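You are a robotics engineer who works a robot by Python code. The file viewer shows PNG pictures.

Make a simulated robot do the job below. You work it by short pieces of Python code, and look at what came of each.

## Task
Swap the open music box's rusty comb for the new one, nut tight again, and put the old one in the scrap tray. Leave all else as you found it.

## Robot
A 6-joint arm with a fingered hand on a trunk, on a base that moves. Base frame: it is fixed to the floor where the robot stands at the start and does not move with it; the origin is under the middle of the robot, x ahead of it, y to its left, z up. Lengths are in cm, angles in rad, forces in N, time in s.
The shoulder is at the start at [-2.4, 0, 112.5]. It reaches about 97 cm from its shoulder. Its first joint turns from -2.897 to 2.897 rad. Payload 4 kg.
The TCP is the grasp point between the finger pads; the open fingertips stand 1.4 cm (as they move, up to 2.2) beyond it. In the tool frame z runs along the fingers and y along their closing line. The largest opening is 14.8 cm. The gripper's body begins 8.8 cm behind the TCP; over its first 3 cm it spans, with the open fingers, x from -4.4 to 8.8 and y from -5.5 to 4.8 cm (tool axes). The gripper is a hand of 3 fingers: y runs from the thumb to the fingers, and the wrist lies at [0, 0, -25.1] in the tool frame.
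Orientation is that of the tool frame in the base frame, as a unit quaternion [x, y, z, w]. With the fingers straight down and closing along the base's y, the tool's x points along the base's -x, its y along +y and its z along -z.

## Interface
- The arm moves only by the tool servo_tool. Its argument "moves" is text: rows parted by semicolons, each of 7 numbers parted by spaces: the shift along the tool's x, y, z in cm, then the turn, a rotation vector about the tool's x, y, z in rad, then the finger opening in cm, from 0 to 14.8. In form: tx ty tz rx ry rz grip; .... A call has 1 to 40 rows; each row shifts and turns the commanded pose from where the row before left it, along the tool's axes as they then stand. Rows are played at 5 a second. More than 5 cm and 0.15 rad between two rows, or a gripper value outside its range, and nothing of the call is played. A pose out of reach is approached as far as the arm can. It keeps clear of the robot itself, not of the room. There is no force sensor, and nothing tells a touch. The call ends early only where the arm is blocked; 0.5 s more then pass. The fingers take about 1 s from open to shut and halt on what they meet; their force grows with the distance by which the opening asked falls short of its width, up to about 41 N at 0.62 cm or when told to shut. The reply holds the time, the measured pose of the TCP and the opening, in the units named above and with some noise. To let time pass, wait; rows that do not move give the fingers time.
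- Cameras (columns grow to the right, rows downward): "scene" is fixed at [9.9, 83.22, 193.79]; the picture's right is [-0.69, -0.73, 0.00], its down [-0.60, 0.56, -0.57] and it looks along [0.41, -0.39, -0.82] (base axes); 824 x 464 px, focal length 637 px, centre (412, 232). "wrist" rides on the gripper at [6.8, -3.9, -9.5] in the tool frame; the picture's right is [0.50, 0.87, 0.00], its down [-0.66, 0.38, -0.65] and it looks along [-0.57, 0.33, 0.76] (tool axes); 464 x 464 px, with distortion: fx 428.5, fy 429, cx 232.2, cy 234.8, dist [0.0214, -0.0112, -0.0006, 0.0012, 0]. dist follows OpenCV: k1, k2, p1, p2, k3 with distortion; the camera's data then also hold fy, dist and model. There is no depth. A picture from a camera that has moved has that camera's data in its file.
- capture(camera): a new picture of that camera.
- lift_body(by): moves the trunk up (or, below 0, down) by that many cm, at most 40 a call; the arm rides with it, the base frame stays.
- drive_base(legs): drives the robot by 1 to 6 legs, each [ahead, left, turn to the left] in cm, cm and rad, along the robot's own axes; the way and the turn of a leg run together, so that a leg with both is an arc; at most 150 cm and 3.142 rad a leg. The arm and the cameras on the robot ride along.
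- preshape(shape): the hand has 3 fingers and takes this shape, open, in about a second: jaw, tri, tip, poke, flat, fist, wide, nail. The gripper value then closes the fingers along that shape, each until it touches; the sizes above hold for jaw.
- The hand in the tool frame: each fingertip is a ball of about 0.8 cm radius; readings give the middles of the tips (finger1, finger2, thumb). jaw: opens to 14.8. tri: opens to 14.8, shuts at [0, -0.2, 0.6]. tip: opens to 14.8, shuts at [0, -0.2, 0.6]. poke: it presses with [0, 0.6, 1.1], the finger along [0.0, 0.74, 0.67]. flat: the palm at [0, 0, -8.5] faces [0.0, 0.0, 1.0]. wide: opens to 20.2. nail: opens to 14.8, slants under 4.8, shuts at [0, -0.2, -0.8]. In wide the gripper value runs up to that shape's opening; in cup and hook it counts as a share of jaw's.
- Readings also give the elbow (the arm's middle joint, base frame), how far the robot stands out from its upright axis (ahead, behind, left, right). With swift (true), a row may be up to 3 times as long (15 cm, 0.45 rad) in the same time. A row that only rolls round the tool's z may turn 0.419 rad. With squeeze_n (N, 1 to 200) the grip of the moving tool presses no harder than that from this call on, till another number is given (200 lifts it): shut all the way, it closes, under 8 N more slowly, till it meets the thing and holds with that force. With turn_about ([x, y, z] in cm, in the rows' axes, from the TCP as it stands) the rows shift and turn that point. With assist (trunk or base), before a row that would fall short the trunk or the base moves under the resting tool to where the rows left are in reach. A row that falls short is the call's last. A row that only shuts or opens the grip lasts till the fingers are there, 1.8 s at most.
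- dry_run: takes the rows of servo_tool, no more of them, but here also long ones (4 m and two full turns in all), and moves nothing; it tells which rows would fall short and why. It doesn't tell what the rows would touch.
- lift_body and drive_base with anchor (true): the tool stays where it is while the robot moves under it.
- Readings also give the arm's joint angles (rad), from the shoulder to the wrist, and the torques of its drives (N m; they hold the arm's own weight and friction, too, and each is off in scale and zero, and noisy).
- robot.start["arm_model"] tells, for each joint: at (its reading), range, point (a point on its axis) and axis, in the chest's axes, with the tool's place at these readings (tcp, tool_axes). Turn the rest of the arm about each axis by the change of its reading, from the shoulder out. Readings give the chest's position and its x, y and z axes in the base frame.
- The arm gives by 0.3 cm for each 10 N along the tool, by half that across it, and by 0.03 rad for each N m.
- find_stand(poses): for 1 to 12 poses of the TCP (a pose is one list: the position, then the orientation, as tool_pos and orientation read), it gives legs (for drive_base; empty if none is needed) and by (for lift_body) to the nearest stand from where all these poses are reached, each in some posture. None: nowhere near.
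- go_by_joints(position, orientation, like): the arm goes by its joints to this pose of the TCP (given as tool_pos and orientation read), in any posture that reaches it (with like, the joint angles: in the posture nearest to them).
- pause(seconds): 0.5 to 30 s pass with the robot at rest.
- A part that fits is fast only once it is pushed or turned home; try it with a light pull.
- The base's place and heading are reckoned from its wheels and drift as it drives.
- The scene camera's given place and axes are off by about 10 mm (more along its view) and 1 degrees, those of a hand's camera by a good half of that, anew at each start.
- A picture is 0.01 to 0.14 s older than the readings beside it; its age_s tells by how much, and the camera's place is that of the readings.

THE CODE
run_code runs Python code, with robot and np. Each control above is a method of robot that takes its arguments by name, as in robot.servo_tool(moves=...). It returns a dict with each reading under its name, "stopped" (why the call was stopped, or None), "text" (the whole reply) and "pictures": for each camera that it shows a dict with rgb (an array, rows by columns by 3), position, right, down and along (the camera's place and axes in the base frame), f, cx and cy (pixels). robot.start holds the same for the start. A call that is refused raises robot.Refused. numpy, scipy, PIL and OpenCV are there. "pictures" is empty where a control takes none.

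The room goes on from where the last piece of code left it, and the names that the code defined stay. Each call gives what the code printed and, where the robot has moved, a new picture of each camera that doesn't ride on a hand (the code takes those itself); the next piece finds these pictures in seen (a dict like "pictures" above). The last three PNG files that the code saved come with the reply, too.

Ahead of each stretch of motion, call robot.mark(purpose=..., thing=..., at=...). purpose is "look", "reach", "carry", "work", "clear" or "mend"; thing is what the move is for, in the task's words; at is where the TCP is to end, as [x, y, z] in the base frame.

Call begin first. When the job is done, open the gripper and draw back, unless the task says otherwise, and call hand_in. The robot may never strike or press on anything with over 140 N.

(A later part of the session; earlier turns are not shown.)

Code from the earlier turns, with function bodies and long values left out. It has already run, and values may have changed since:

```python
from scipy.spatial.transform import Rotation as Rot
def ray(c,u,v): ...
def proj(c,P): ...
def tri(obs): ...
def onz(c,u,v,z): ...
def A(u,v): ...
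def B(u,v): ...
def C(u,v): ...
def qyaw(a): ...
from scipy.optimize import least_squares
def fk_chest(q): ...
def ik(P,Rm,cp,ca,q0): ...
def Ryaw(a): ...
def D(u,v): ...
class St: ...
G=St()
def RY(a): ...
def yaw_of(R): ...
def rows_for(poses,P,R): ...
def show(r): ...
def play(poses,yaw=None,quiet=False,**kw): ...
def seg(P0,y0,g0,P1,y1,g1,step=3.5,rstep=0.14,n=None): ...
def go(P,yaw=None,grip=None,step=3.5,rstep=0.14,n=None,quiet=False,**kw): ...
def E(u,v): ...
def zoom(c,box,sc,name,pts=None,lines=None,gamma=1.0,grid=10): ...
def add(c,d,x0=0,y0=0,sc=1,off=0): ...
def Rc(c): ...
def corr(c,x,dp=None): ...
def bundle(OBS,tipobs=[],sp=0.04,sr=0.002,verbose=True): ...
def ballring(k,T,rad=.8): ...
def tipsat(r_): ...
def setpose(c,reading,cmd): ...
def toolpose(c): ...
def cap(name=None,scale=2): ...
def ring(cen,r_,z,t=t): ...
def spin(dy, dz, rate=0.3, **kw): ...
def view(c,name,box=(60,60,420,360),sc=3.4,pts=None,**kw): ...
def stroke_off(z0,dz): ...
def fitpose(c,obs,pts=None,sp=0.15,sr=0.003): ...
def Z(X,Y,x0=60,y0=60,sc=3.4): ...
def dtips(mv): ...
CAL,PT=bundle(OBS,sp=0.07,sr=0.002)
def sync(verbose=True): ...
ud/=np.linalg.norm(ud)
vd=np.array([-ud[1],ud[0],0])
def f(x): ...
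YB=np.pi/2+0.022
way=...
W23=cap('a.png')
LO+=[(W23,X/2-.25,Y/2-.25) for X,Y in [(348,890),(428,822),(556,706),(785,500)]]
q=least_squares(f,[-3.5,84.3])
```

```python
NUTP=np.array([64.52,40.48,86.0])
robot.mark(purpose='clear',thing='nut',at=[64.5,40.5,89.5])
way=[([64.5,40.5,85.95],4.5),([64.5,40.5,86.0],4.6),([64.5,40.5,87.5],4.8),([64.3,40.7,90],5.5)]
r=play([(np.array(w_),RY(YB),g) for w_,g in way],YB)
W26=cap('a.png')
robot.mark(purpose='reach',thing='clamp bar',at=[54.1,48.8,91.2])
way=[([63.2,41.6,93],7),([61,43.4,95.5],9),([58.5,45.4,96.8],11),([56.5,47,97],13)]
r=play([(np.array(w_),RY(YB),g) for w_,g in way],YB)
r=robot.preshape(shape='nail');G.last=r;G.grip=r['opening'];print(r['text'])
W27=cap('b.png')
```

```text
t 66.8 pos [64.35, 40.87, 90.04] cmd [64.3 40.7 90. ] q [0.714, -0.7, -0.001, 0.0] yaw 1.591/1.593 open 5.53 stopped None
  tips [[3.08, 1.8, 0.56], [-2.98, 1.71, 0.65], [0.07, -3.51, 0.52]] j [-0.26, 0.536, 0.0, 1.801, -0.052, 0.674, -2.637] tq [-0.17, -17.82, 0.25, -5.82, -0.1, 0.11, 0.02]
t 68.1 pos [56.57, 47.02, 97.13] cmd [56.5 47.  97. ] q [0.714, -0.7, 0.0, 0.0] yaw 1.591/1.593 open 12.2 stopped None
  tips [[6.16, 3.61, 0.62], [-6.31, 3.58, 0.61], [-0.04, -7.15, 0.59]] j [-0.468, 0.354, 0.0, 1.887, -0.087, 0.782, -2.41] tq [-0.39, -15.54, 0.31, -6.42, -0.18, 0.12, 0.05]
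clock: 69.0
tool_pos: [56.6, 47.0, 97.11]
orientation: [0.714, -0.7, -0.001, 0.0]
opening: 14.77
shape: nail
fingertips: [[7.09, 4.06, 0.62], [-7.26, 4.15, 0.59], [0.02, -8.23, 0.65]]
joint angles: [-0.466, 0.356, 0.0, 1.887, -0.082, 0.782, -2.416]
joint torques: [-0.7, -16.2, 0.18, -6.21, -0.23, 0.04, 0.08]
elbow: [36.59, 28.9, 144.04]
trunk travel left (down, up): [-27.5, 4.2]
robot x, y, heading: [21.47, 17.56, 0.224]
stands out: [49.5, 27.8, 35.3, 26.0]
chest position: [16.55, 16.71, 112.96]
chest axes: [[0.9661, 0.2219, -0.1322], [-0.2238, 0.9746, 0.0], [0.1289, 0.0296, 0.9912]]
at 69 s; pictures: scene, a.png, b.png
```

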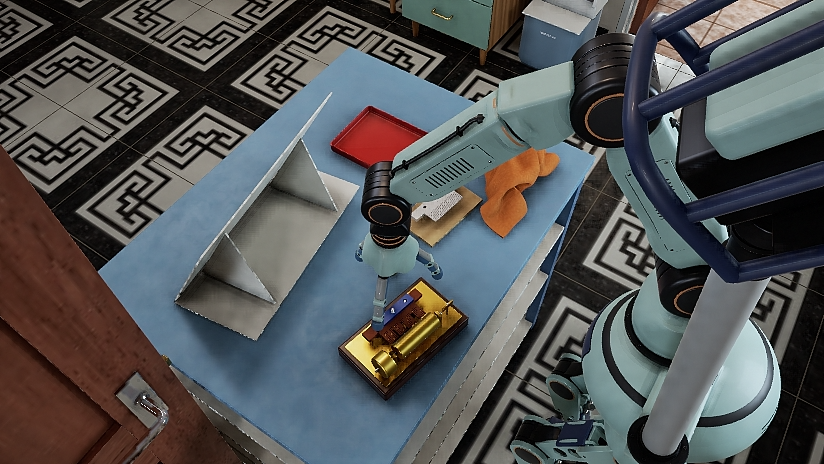

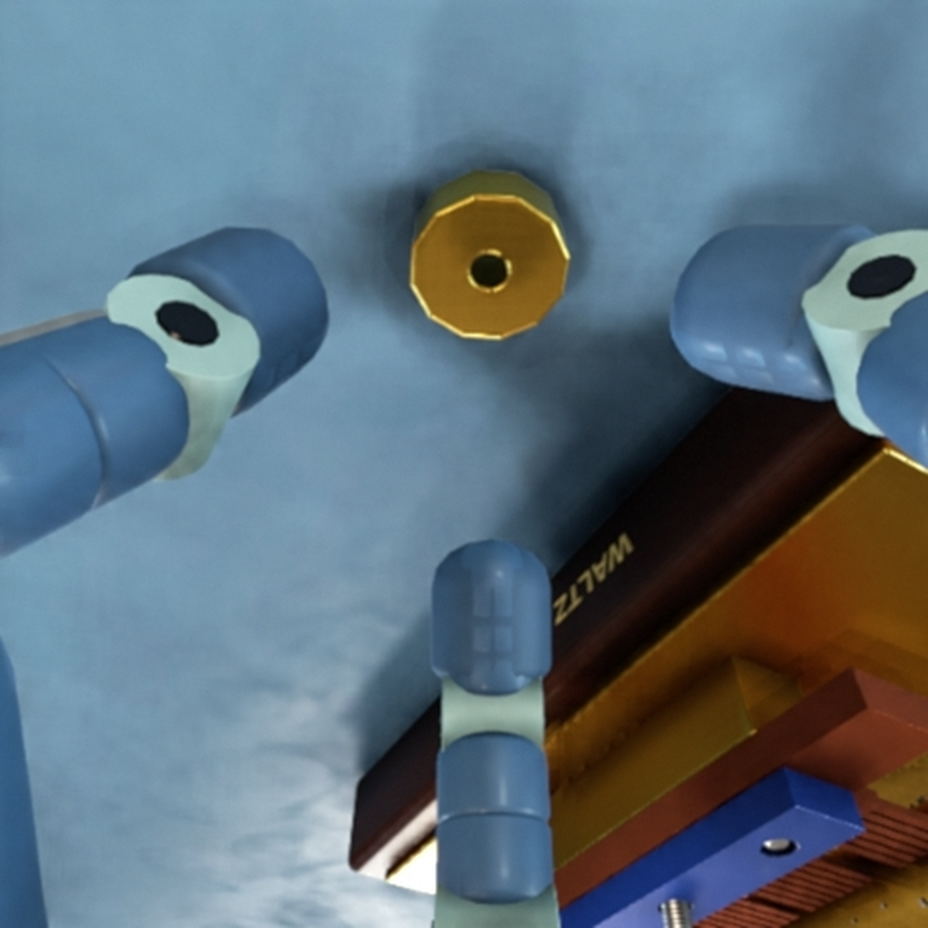

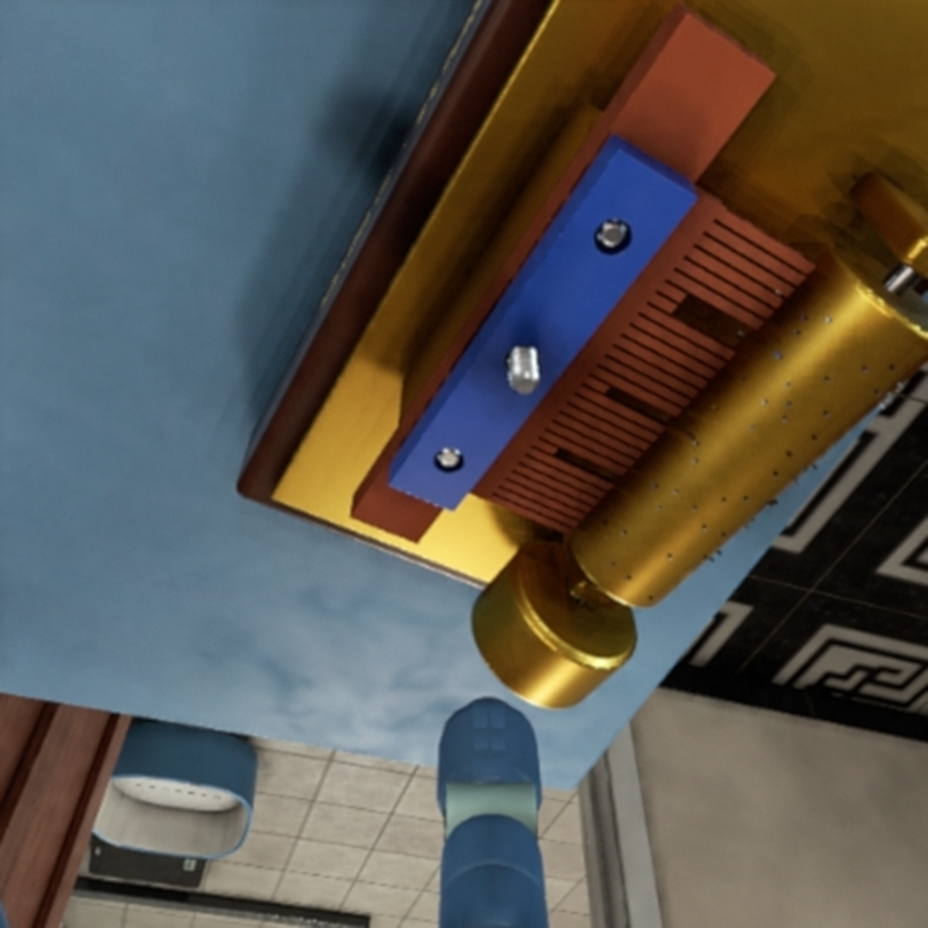

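```python
BC=(PT['hL']+PT['hR'])/2
Pb=BC+vd*0.55
way=[([55.6,47.7,96.6],12),([54.8,48.4,96.0],9),([54.3,48.7,95.3],6.5),([Pb[0],Pb[1],94.6],4.5),([Pb[0],Pb[1],94.0],3.6),([Pb[0],Pb[1],93.6],3.6)]
r=play([(np.array(w_),RY(YB),g) for w_,g in way],YB)
W28=cap('a.png')
k=corr(W28,CAL)
view(W28,'b.png',lines=[ballring(k,k['P']+k['Rt']@np.array(t_)) for t_ in r['fingertips']])
print(r['text'])
```

```text
t 70.7 pos [54.15, 48.9, 93.47] cmd [54.09 48.82 93.6 ] q [0.714, -0.7, -0.001, 0.0] yaw 1.591/1.593 open 5.09 stopped None
  tips [[2.49, 1.42, -0.84], [-2.34, 1.4, -0.76], [-0.01, -3.82, 0.06]] j [-0.525, 0.412, 0.0, 1.932, -0.103, 0.686, -2.335] tq [-0.5, -17.08, 0.32, -5.51, -0.19, -0.02, 0.05]
clock: 70.7
tool_pos: [54.15, 48.9, 93.47]
orientation: [0.714, -0.7, -0.001, 0.0]
opening: 5.09
shape: nail
fingertips: [[2.49, 1.42, -0.84], [-2.34, 1.4, -0.76], [-0.01, -3.82, 0.06]]
joint angles: [-0.525, 0.412, 0.0, 1.932, -0.103, 0.686, -2.335]
joint torques: [-0.5, -17.08, 0.32, -5.51, -0.19, -0.02, 0.05]
elbow: [37.16, 30.87, 142.79]
joints allow a turn about the tool's z of: [5.236, -0.698]
trunk travel left (down, up): [-27.5, 4.2]
robot x, y, heading: [21.47, 17.56, 0.224]
stands out: [46.5, 27.8, 35.3, 26.0]
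chest position: [16.55, 16.7, 112.96]
chest axes: [[0.9661, 0.2219, -0.1322], [-0.2238, 0.9746, 0.0001], [0.1289, 0.0295, 0.9912]]
at 71 s; pictures: scene, a.png, b.png
```

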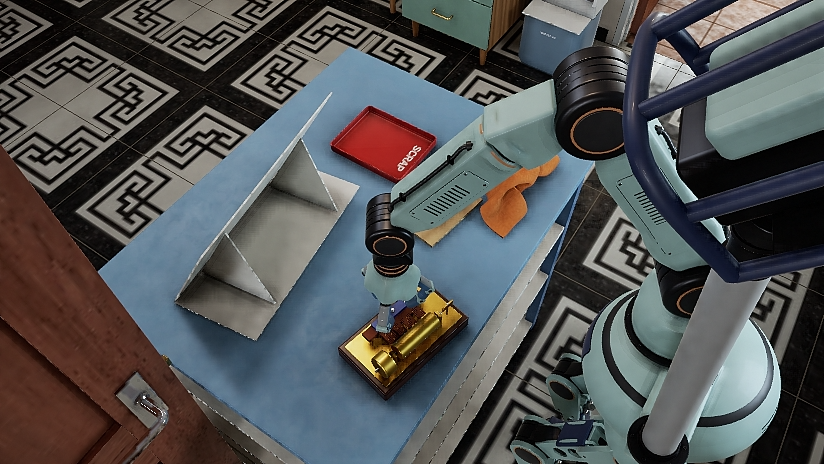

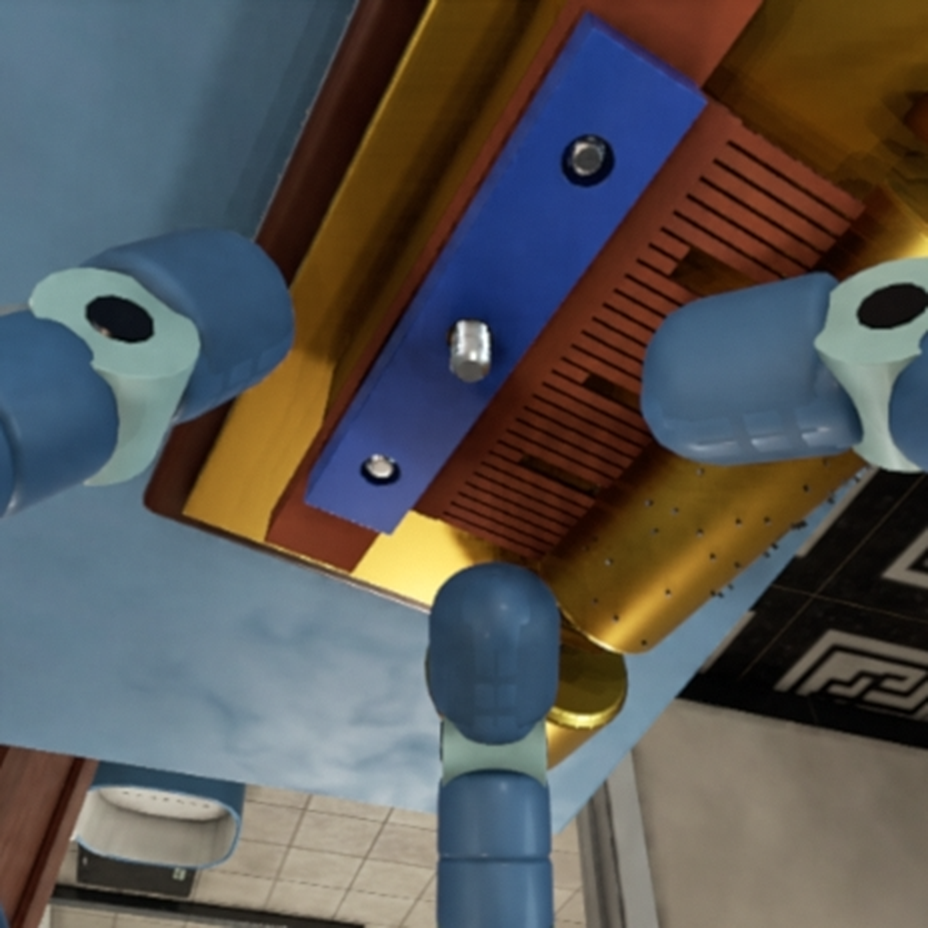

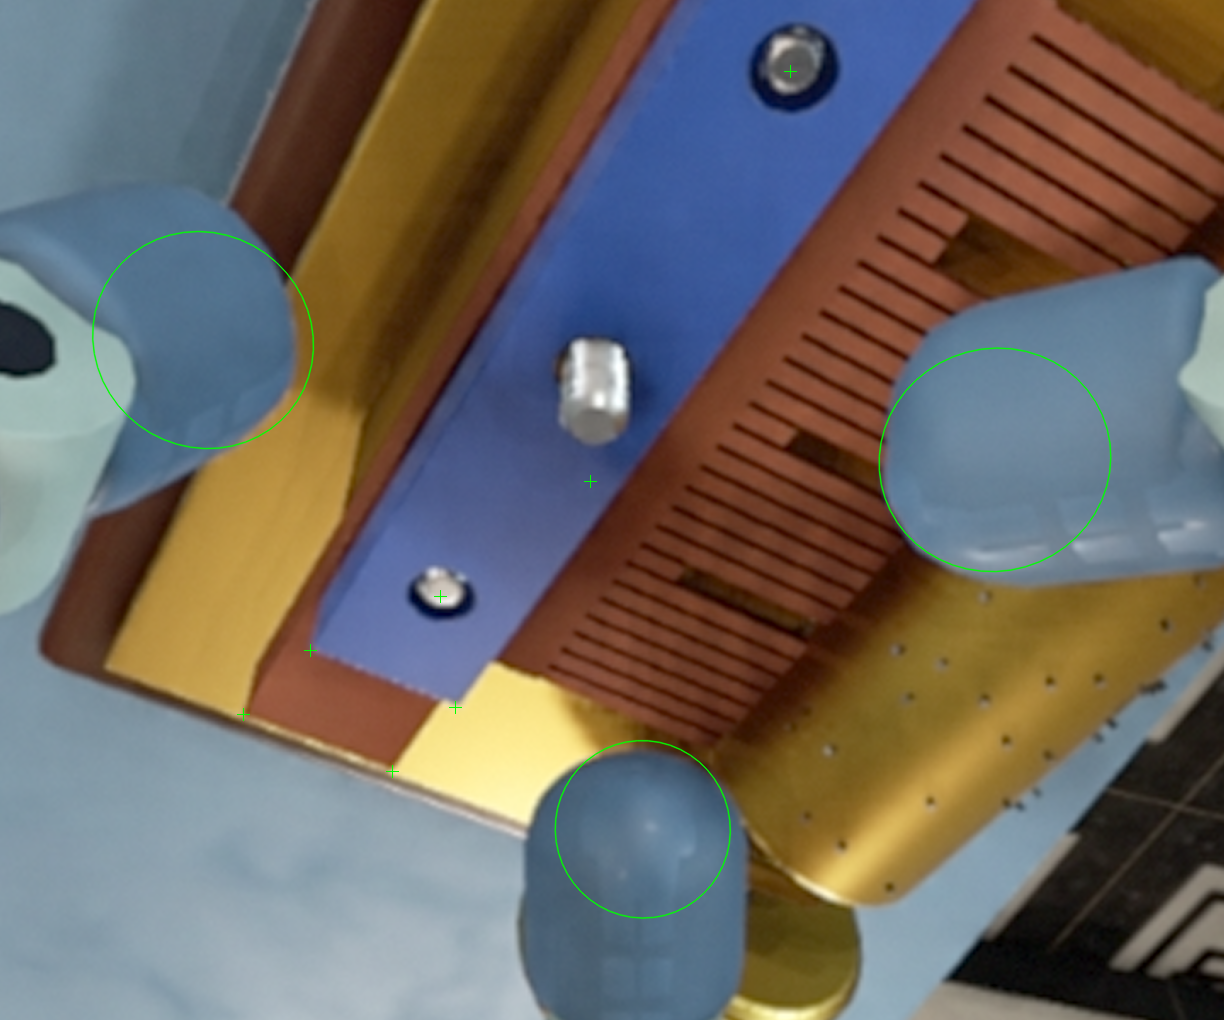

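```python
r=robot.pause(seconds=0.5);G.last=r;show(r)
W29=cap('a.png')
k=corr(W29,CAL)
view(W29,'b.png',lines=[ballring(k,k['P']+k['Rt']@np.array(t_)) for t_ in r['fingertips']])
```

```text
t 71.8 pos [54.16, 48.9, 93.49] cmd [54.09 48.82 93.6 ] q [0.714, -0.7, -0.001, 0.0] yaw 1.591/1.593 open 3.57 stopped None
  tips [[2.24, 1.26, -0.8], [-2.22, 1.31, -0.79], [-0.01, -2.6, -0.84]] j [-0.525, 0.41, 0.0, 1.932, -0.103, 0.686, -2.335] tq [-0.79, -16.49, 0.46, -5.98, -0.21, 0.01, 0.06]
at 72 s; pictures: scene, a.png, b.png
```

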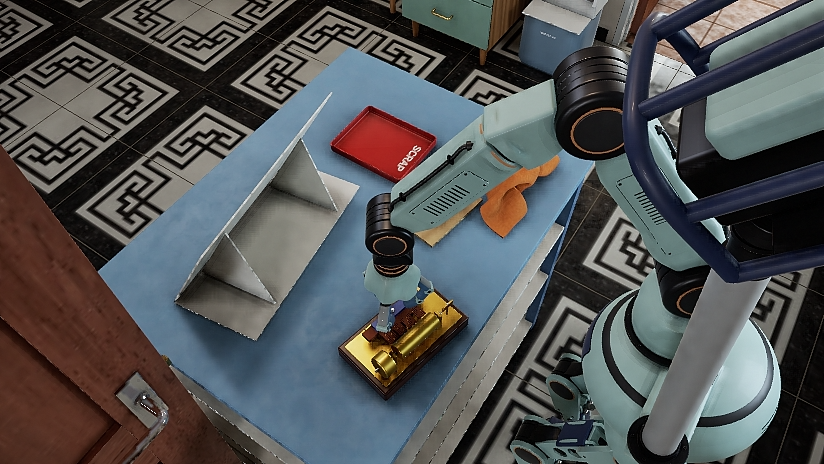

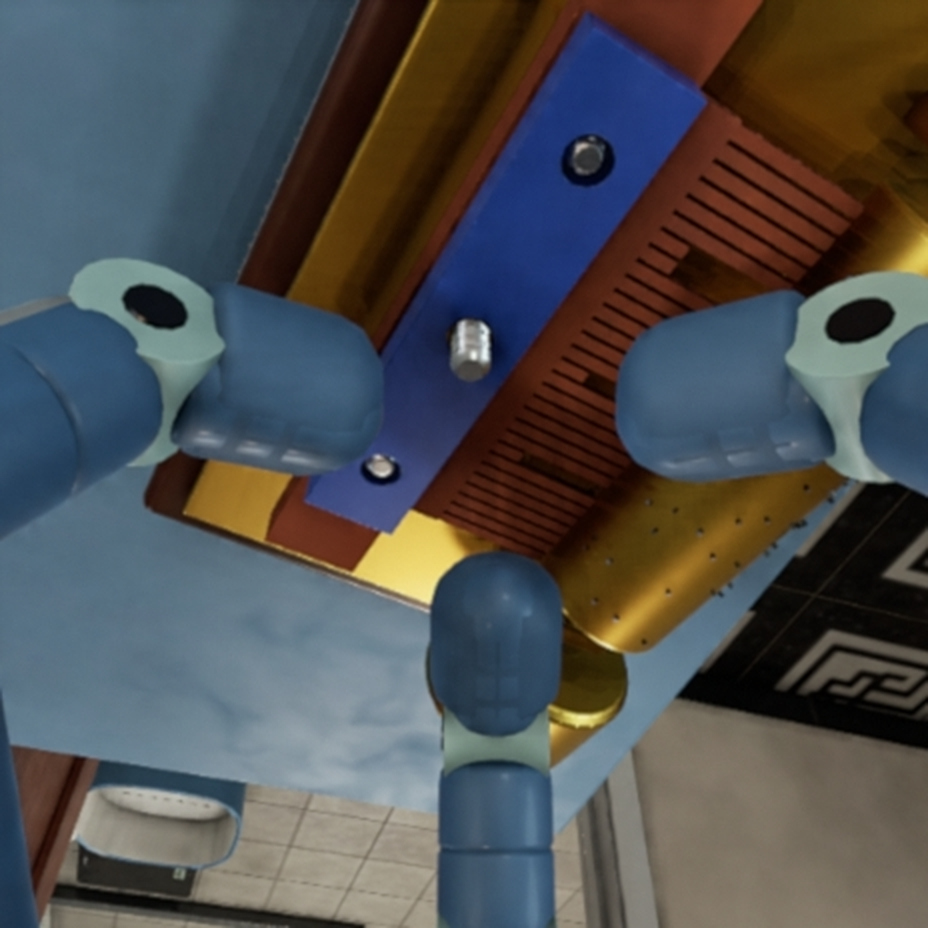

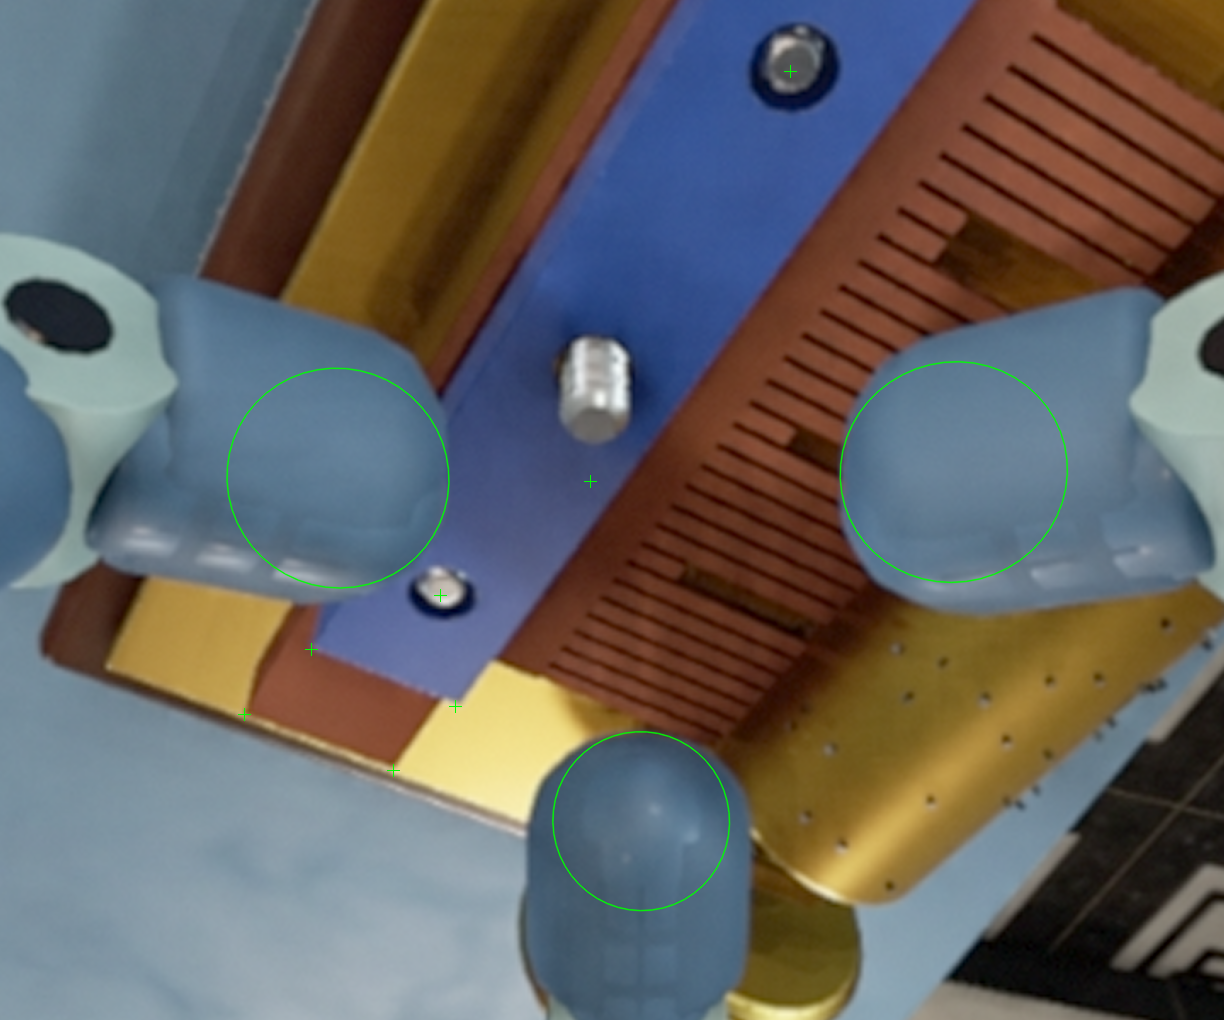

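```python
k=corr(W26,CAL);o,d=ray(k,490/2-.25,271/2-.25);t_=((NUTP[:2]-o[:2])@d[:2])/(d[:2]@d[:2]);print('nut on table',o+t_*d)
Pb=BC+vd*0.62
way=[(93.0,4.6),(92.3,4.6),(91.6,4.6),(91.15,4.6),(90.9,4.6)]
r=play([(np.array([Pb[0],Pb[1],z]),RY(YB),g) for z,g in way],YB)
W30=cap()
k=corr(W30,CAL)
view(W30,'b.png',box=(40,40,440,400),sc=3,lines=[ballring(k,k['P']+k['Rt']@np.array(t_)) for t_ in r['fingertips']])
```

```text
nut on table [64.55058056 40.50039064 85.76157064]
t 73.0 pos [54.12, 48.78, 90.89] cmd [54.02 48.82 90.9 ] q [0.714, -0.7, -0.001, 0.0] yaw 1.591/1.593 open 4.77 stopped None
  tips [[2.68, 1.55, -0.8], [-2.73, 1.56, -0.82], [0.08, -3.07, -0.87]] j [-0.52, 0.461, 0.0, 1.944, -0.11, 0.625, -2.33] tq [-0.63, -17.16, 0.1, -5.2, -0.24, -0.02, 0.04]
at 73 s; pictures: scene, b.png
```

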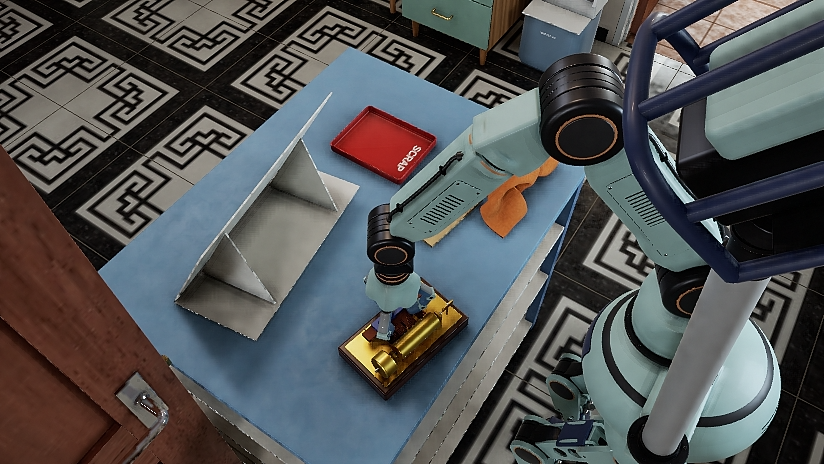

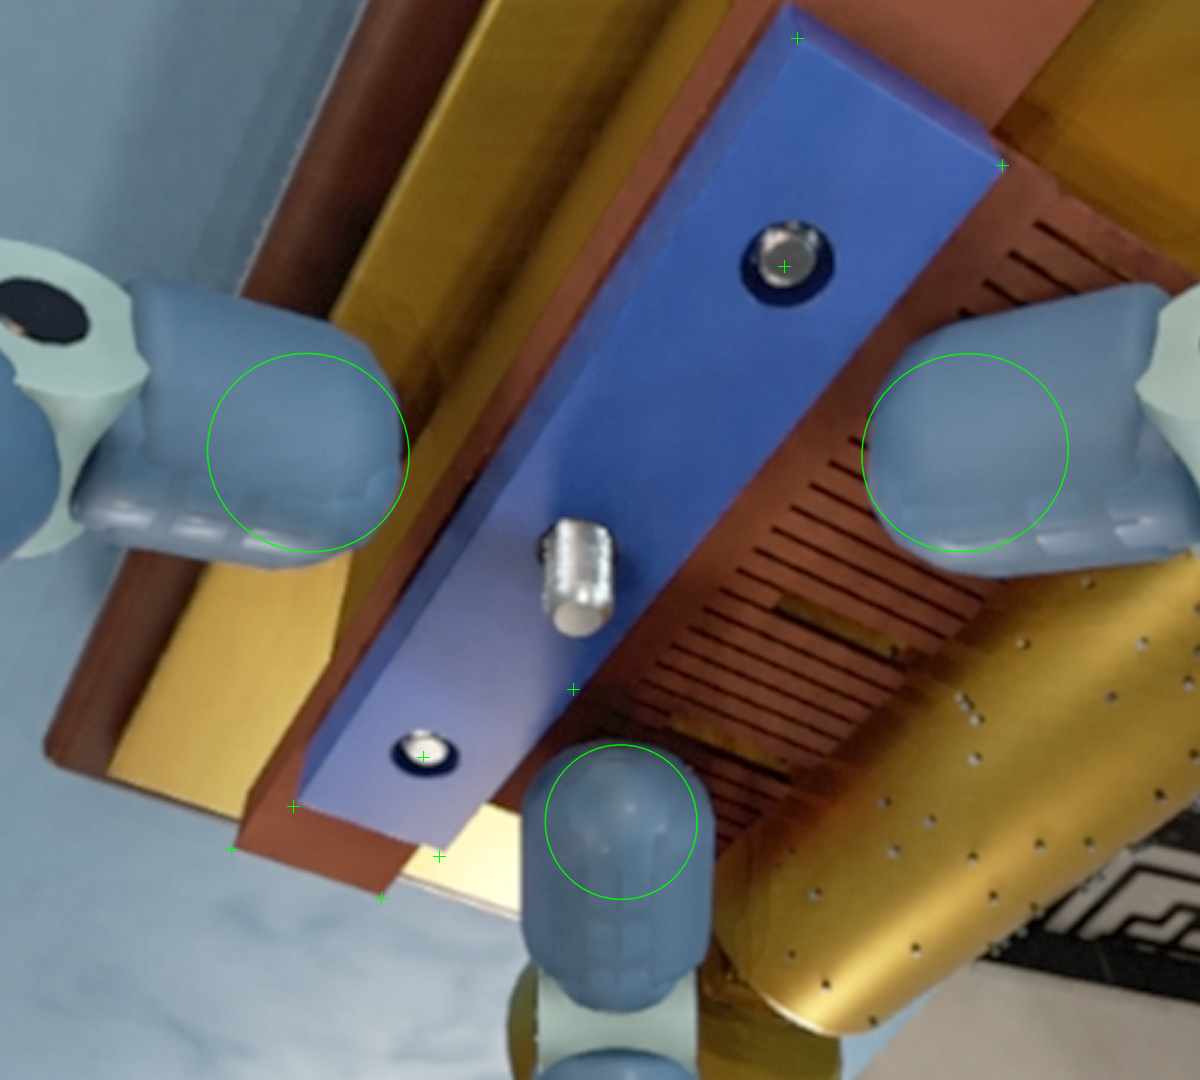

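```python
r=play([(np.array([Pb[0],Pb[1],90.8]),RY(YB),4.6),(np.array([Pb[0],Pb[1],90.8]),RY(YB),0)],YB,squeeze_n=8)
W31=cap()
view(W31,'a.png',box=(40,40,440,400),sc=3)
robot.mark(purpose='carry',thing='clamp bar',at=[63.5,50,84.2])
r=go(G.P+[0,0,0.6],n=2)
W32=cap()
view(W32,'b.png',box=(40,40,440,400),sc=3)
```

```text
t 74.7 pos [53.9, 48.84, 90.9] cmd [54.02 48.82 90.8 ] q [0.714, -0.7, 0.0, 0.001] yaw 1.591/1.593 open 1.91 stopped None
  tips [[1.23, 0.84, -0.75], [-1.08, 0.79, -0.75], [0.01, -2.31, -0.76]] j [-0.524, 0.463, 0.0, 1.946, -0.112, 0.621, -2.327] tq [0.02, -17.31, 0.14, -6.16, -0.5, -0.57, 0.09]
t 75.6 pos [53.9, 48.87, 91.23] cmd [54.02 48.82 91.4 ] q [0.714, -0.7, -0.001, 0.001] yaw 1.591/1.593 open 1.41 stopped None
  tips [[0.77, 0.82, -0.84], [-0.6, 0.65, -0.85], [-0.04, -2.26, -0.72]] j [-0.522, 0.45, 0.0, 1.946, -0.11, 0.634, -2.33] tq [0.64, -18.2, 0.08, -7.58, -0.71, -0.56, 0.06]
at 76 s; pictures: scene, a.png, b.png
```

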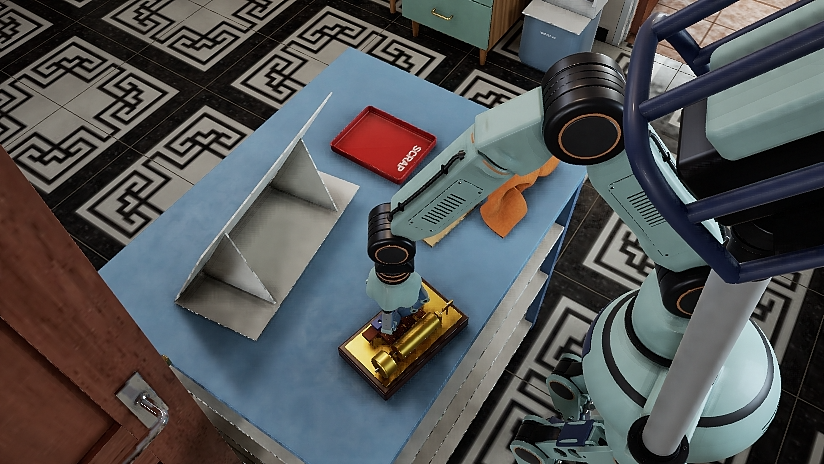

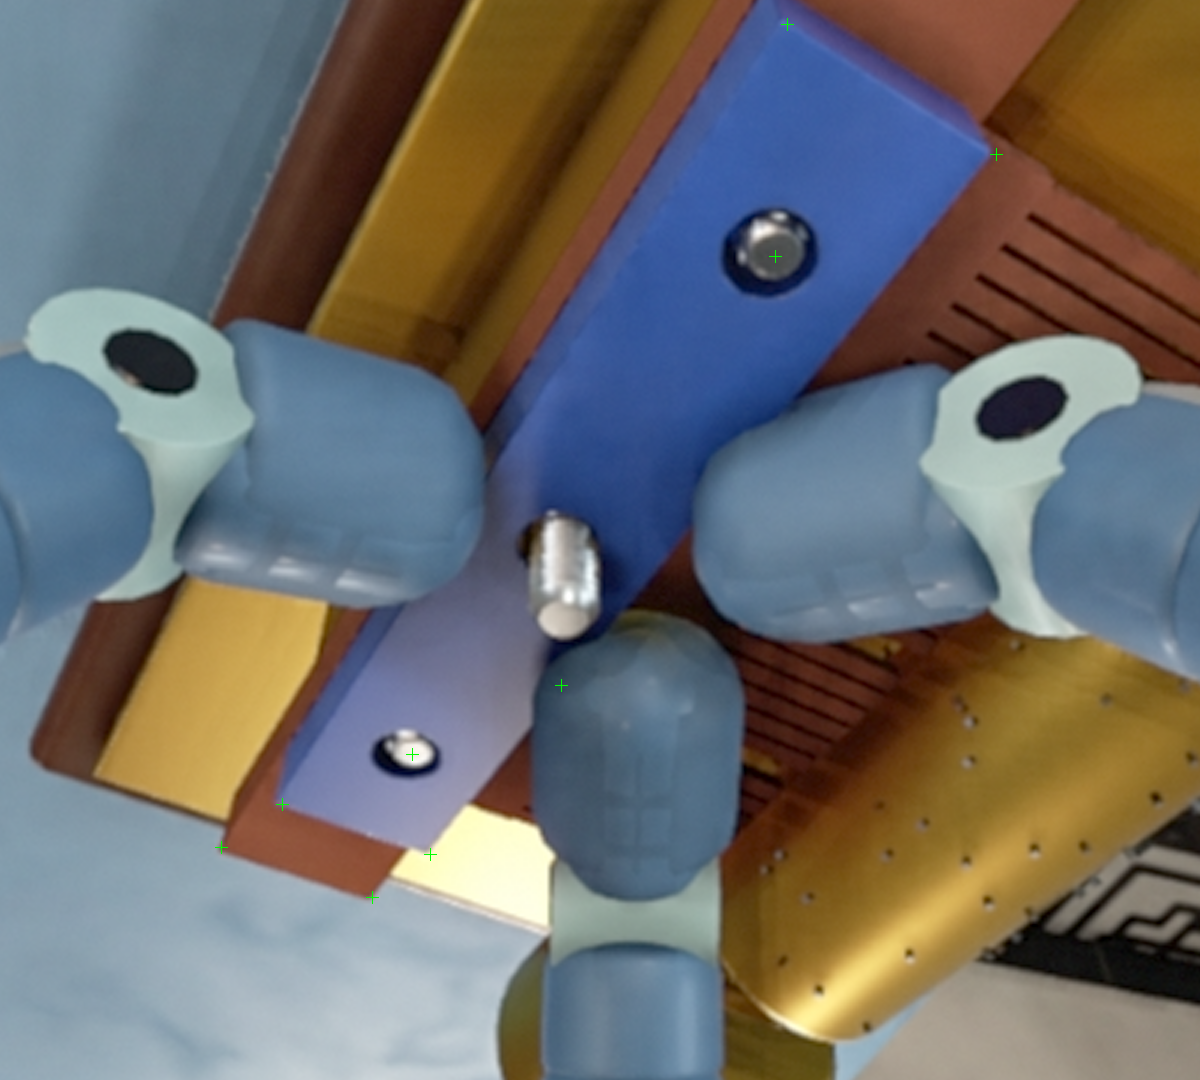

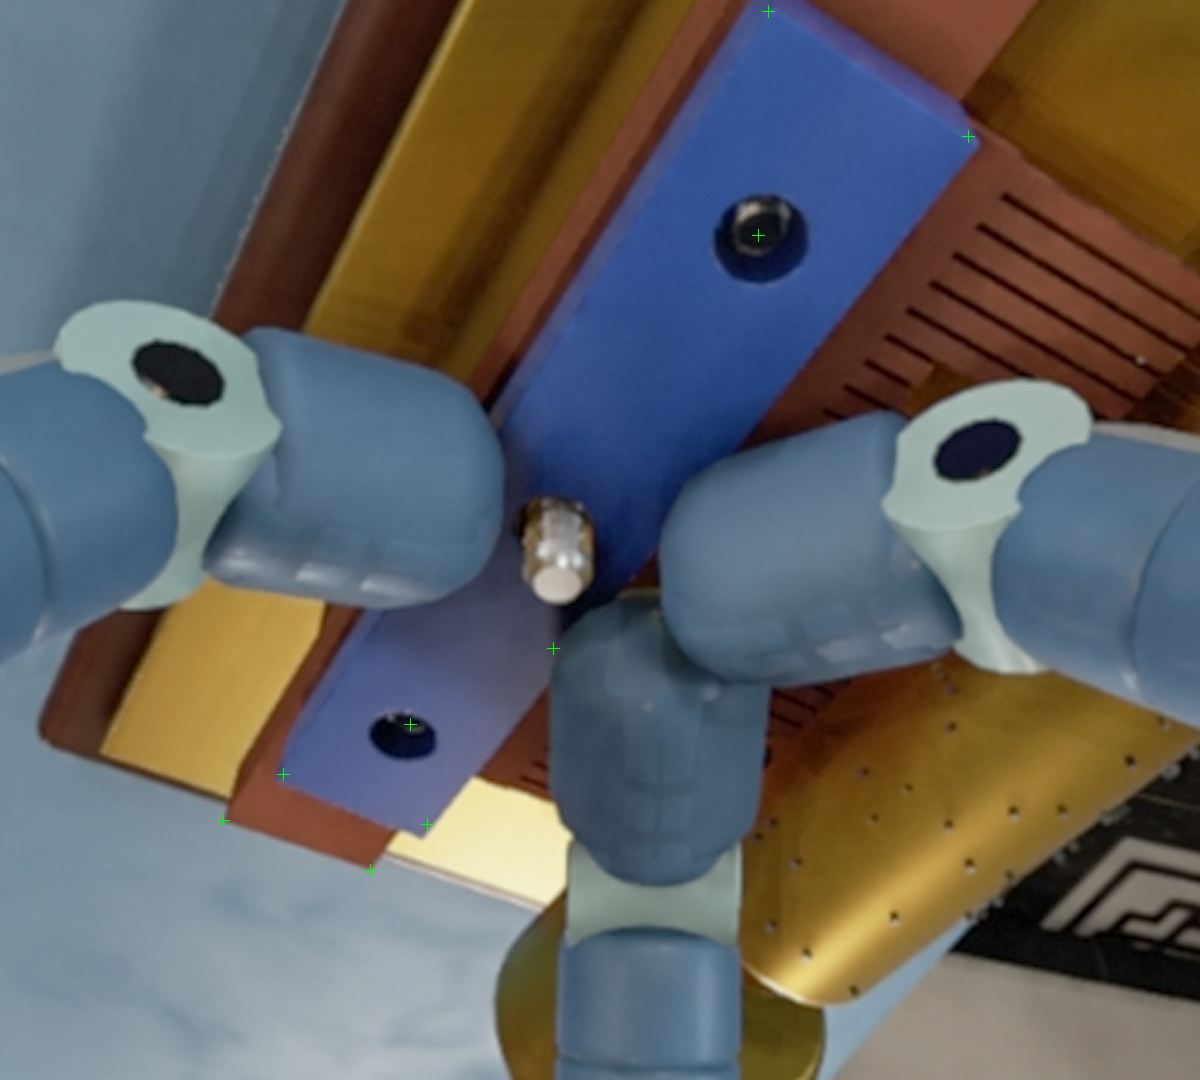

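```python
r=play([(G.P+vd*0.25+[0,0,.1],RY(YB),0),(G.P+vd*0.3+[0,0,.5],RY(YB),0)],YB)
W33=cap()
view(W33,'a.png',box=(40,40,440,400),sc=3)
```

```text
t 76.3 pos [53.78, 48.85, 91.84] cmd [53.72 48.81 91.9 ] q [0.714, -0.7, -0.001, 0.0] yaw 1.591/1.593 open 1.37 stopped None
  tips [[0.67, 0.63, -1.09], [-0.53, 0.55, -1.01], [-0.04, -2.26, -0.72]] j [-0.527, 0.438, 0.0, 1.951, -0.11, 0.639, -2.325] tq [-2.0, -17.39, 0.11, -4.92, 0.03, 0.57, 0.1]
at 76 s; pictures: scene, a.png
```

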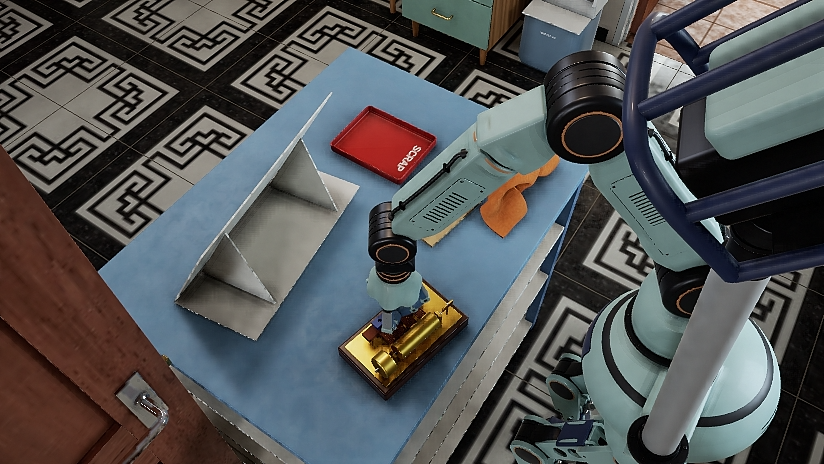

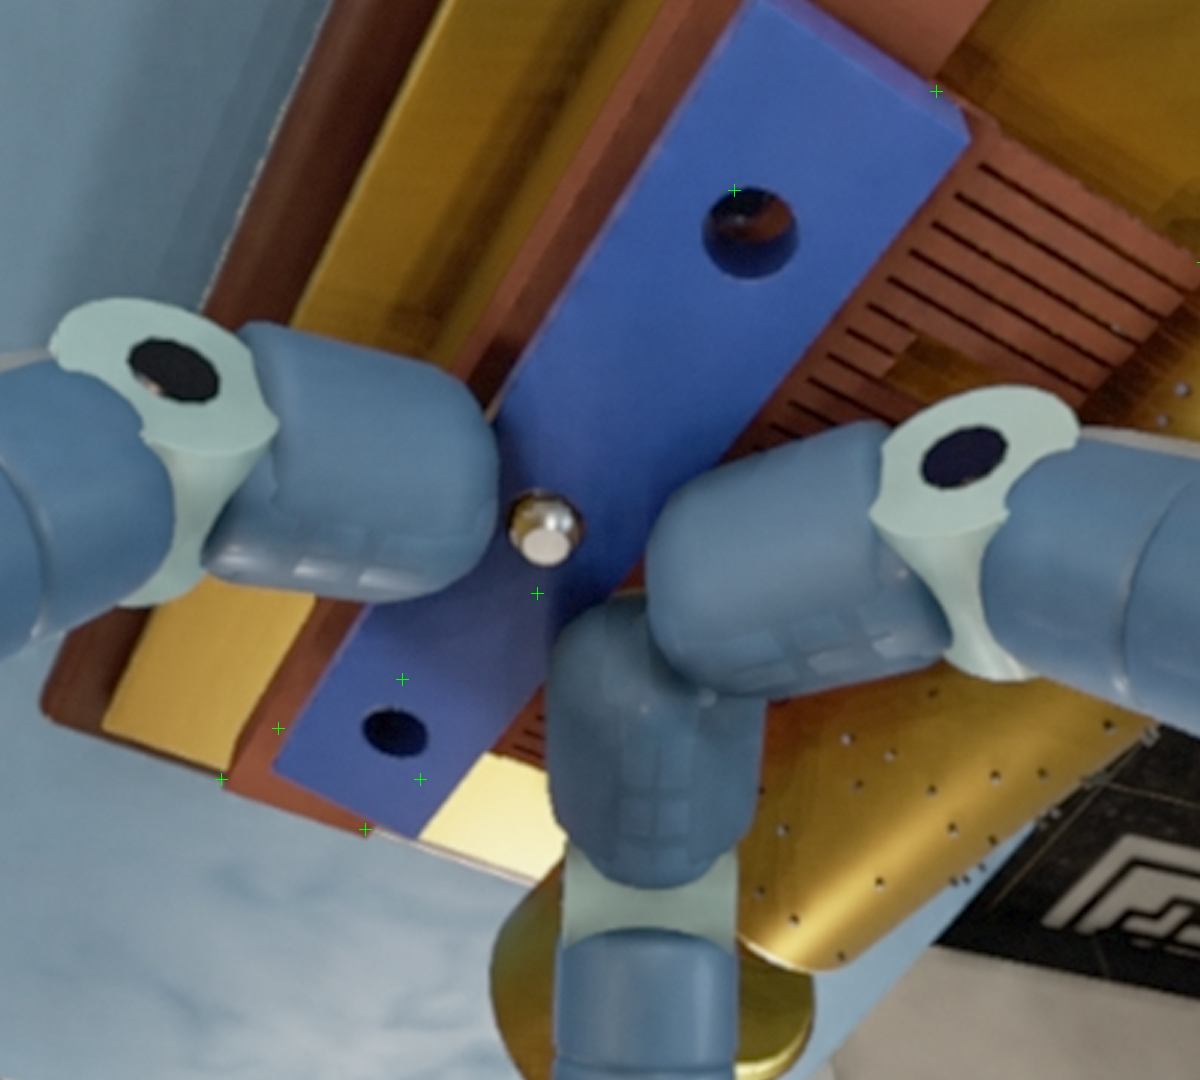

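```python
# box frame: u along the bar (+y), v to the cylinder, w up ; origin at the stud on the bar's top
BF=np.c_[ud,vd,[0,0,1.]];print(np.linalg.det(BF))
for n in PT: print(n,(BF.T@(PT[n]-BC)).round(2))
BARM=dict(hL=[3.18,0,0],hR=[-3.18,0,0],hC=[0,0,0],bLF=[4.57,.875,0],bLB=[4.57,-.875,0],bRF=[-4.57,.875,0],bRB=[-4.57,-.875,0])
def objpose(k,model,obs,P0,R0=None,verbose=True,rs=0.5):
    R0=BF if R0 is None else R0
    def f(x):
        R=R0@Rot.from_rotvec(x[3:]).as_matrix()
        return np.r_[np.ravel([(proj(k,x[:3]+R@np.array(model[n],float))[0]-uv)/0.4 for n,uv in obs.items()]),x[3:]/rs]
    r=least_squares(f,np.r_[P0,0,0,0]);R=R0@Rot.from_rotvec(r.x[3:]).as_matrix()
    if verbose: print('pos',r.x[:3].round(2),'rot deg (roll,pitch,yaw)',np.degrees(r.x[3:]).round(1),'res',(np.abs(r.fun[:-3]).max()*.4).round(1),'sd',np.sqrt(np.diag(np.linalg.inv(r.jac.T@r.jac))).round(3))
    return r.x[:3],R
def Z3(d): return {n:Z(*v,40,40,3) for n,v in d.items()}
for c,o in [(W30,dict(bRB=(799,35),bRF=(1005,162),hR=(787,263),hL=(425,753),bLB=(296,801),bLF=(444,851))),
            (W31,dict(bRB=(785,22),bRF=(993,152),hR=(770,252),hL=(406,755),bLB=(279,803),bLF=(428,851))),
            (W32,dict(bRB=(773,11),bRF=(980,143),hR=(761,238),hL=(403,735),bLB=(279,783),bLF=(422,837))),
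            (W33,dict(bRF=(972,140),hR=(750,233),hL=(395,733),bLB=(271,769),bLF=(414,839),hC=(545,527)))]:
    k=corr(c,CAL);Pq,Rq=objpose(k,BARM,Z3(o),BC)
    print('   tips in bar frame',[(Rq.T@(k['P']+k['Rt']@np.array(t)-Pq)).round(2) for t in c['tips']])
```

```text
1.0
bLB [ 4.54 -0.89  0.05]
bLF [4.57 0.86 0.02]
bRB [-4.56 -0.89  0.01]
bRF [-4.57  0.89 -0.  ]
cNL [-18.95  -8.08  -6.96]
cNR [-35.71  -8.82  -6.68]
eLB [ 6.73 -0.98 -0.79]
eLF [ 6.75  1.   -0.79]
eRB [-6.72 -0.94 -0.81]
eRF [-6.75  1.   -0.82]
hL [ 3.18 -0.    0.  ]
hR [-3.18 -0.   -0.  ]
nut [0.   0.   1.71]
pRB [-10.06  -2.47  -3.88]
tR [-4.41  4.23 -0.76]
pos [54.65 48.8  91.48] rot deg (roll,pitch,yaw) [0.1 0.6 0.2] res 0.5 sd [0.012 0.012 0.029 0.01  0.005 0.002]
   tips in bar frame [array([-2.58,  2.16,  0.17]), array([2.83, 2.14, 0.26]), array([-0.01, -2.48,  0.28])]
pos [54.7  48.82 91.51] rot deg (roll,pitch,yaw) [-0.8  0.2  0. ] res 1.0 sd [0.012 0.012 0.028 0.01  0.005 0.002]
   tips in bar frame [array([-1.1 ,  1.62,  0.07]), array([1.21, 1.56, 0.08]), array([ 0.11, -1.54,  0.04])]
pos [54.7  48.77 91.72] rot deg (roll,pitch,yaw) [ 2.1  0.2 -0.1] res 1.1 sd [0.012 0.012 0.029 0.011 0.005 0.002]
   tips in bar frame [array([-0.69,  1.64,  0.35]), array([0.68, 1.48, 0.37]), array([ 0.13, -1.44,  0.34])]
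pos [54.65 48.76 92.34] rot deg (roll,pitch,yaw) [ 8.8  0.8 -0.1] res 0.8 sd [0.013 0.014 0.029 0.013 0.005 0.002]
   tips in bar frame [array([-0.55,  1.64,  0.32]), array([0.65, 1.55, 0.28]), array([ 0.16, -1.27,  0.41])]
at 76 s; pictures: none, as the robot has not moved
```

```python
r=play([(G.P-vd*0.14+[0,0,.15],RY(YB),0),(G.P-vd*0.14+[0,0,.45],RY(YB),0)],YB)
W34=cap()
view(W34,'a.png',box=(40,20,440,380),sc=3)
```

```text
t 77.1 pos [53.86, 48.87, 92.32] cmd [53.86 48.82 92.35] q [0.714, -0.7, -0.001, 0.0] yaw 1.591/1.593 open 1.37 stopped None
  tips [[0.67, 0.63, -1.09], [-0.53, 0.55, -1.01], [-0.04, -2.26, -0.72]] j [-0.525, 0.429, 0.0, 1.946, -0.106, 0.653, -2.33] tq [-0.83, -17.17, 0.25, -6.2, -0.14, 0.09, 0.05]
at 77 s; pictures: scene, a.png
```

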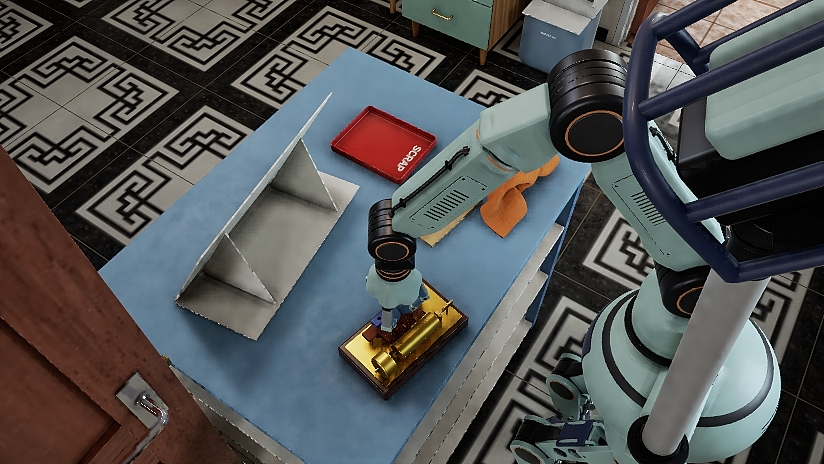

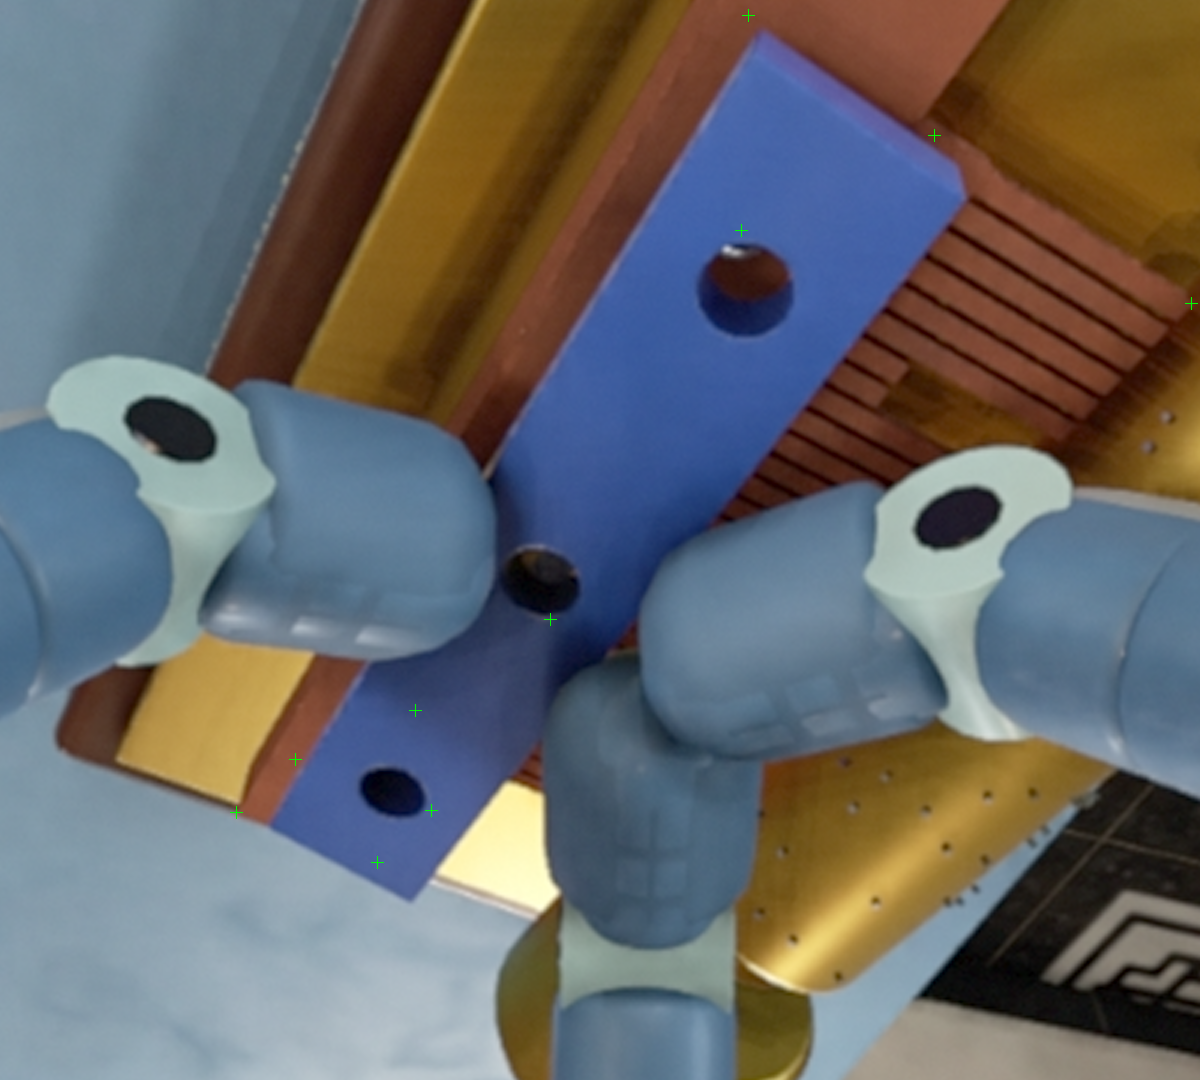

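```python
robot.mark(purpose='carry',thing='clamp bar',at=[63.4,51.5,84.5])
x0,y0,z0=G.P
way=[[x0,y0,z0+.6],[x0,y0,z0+1.3],[x0+.6,y0+.2,z0+1.9],[x0+2.2,y0+.6,z0+2.0],[x0+4.4,y0+1.3,z0+1.7],[x0+6.6,y0+1.9,z0+.7],[x0+8.3,y0+2.4,z0-1.0],[63.1,51.4,89.4],[63.4,51.5,87.5],[63.4,51.5,86.0],[63.4,51.5,85.1],[63.4,51.5,84.7],[63.4,51.5,84.45]]
r=play([(np.array(w_),RY(YB),0) for w_ in way],YB)
W35=cap()
view(W35,'a.png',box=(40,20,440,380),sc=3)
```

```text
t 80.0 pos [63.41, 51.56, 84.63] cmd [63.4  51.5  84.45] q [0.715, -0.699, 0.001, -0.002] yaw 1.593/1.593 open 1.45 stopped None
  tips [[0.67, 0.63, -1.09], [-0.53, 0.55, -1.01], [-0.04, -2.26, -0.72]] j [-0.435, 0.74, 0.0, 1.599, -0.089, 0.682, -2.436] tq [-1.95, -18.88, 0.06, -4.41, -0.05, -0.03, 0.09]
at 80 s; pictures: scene, a.png
```

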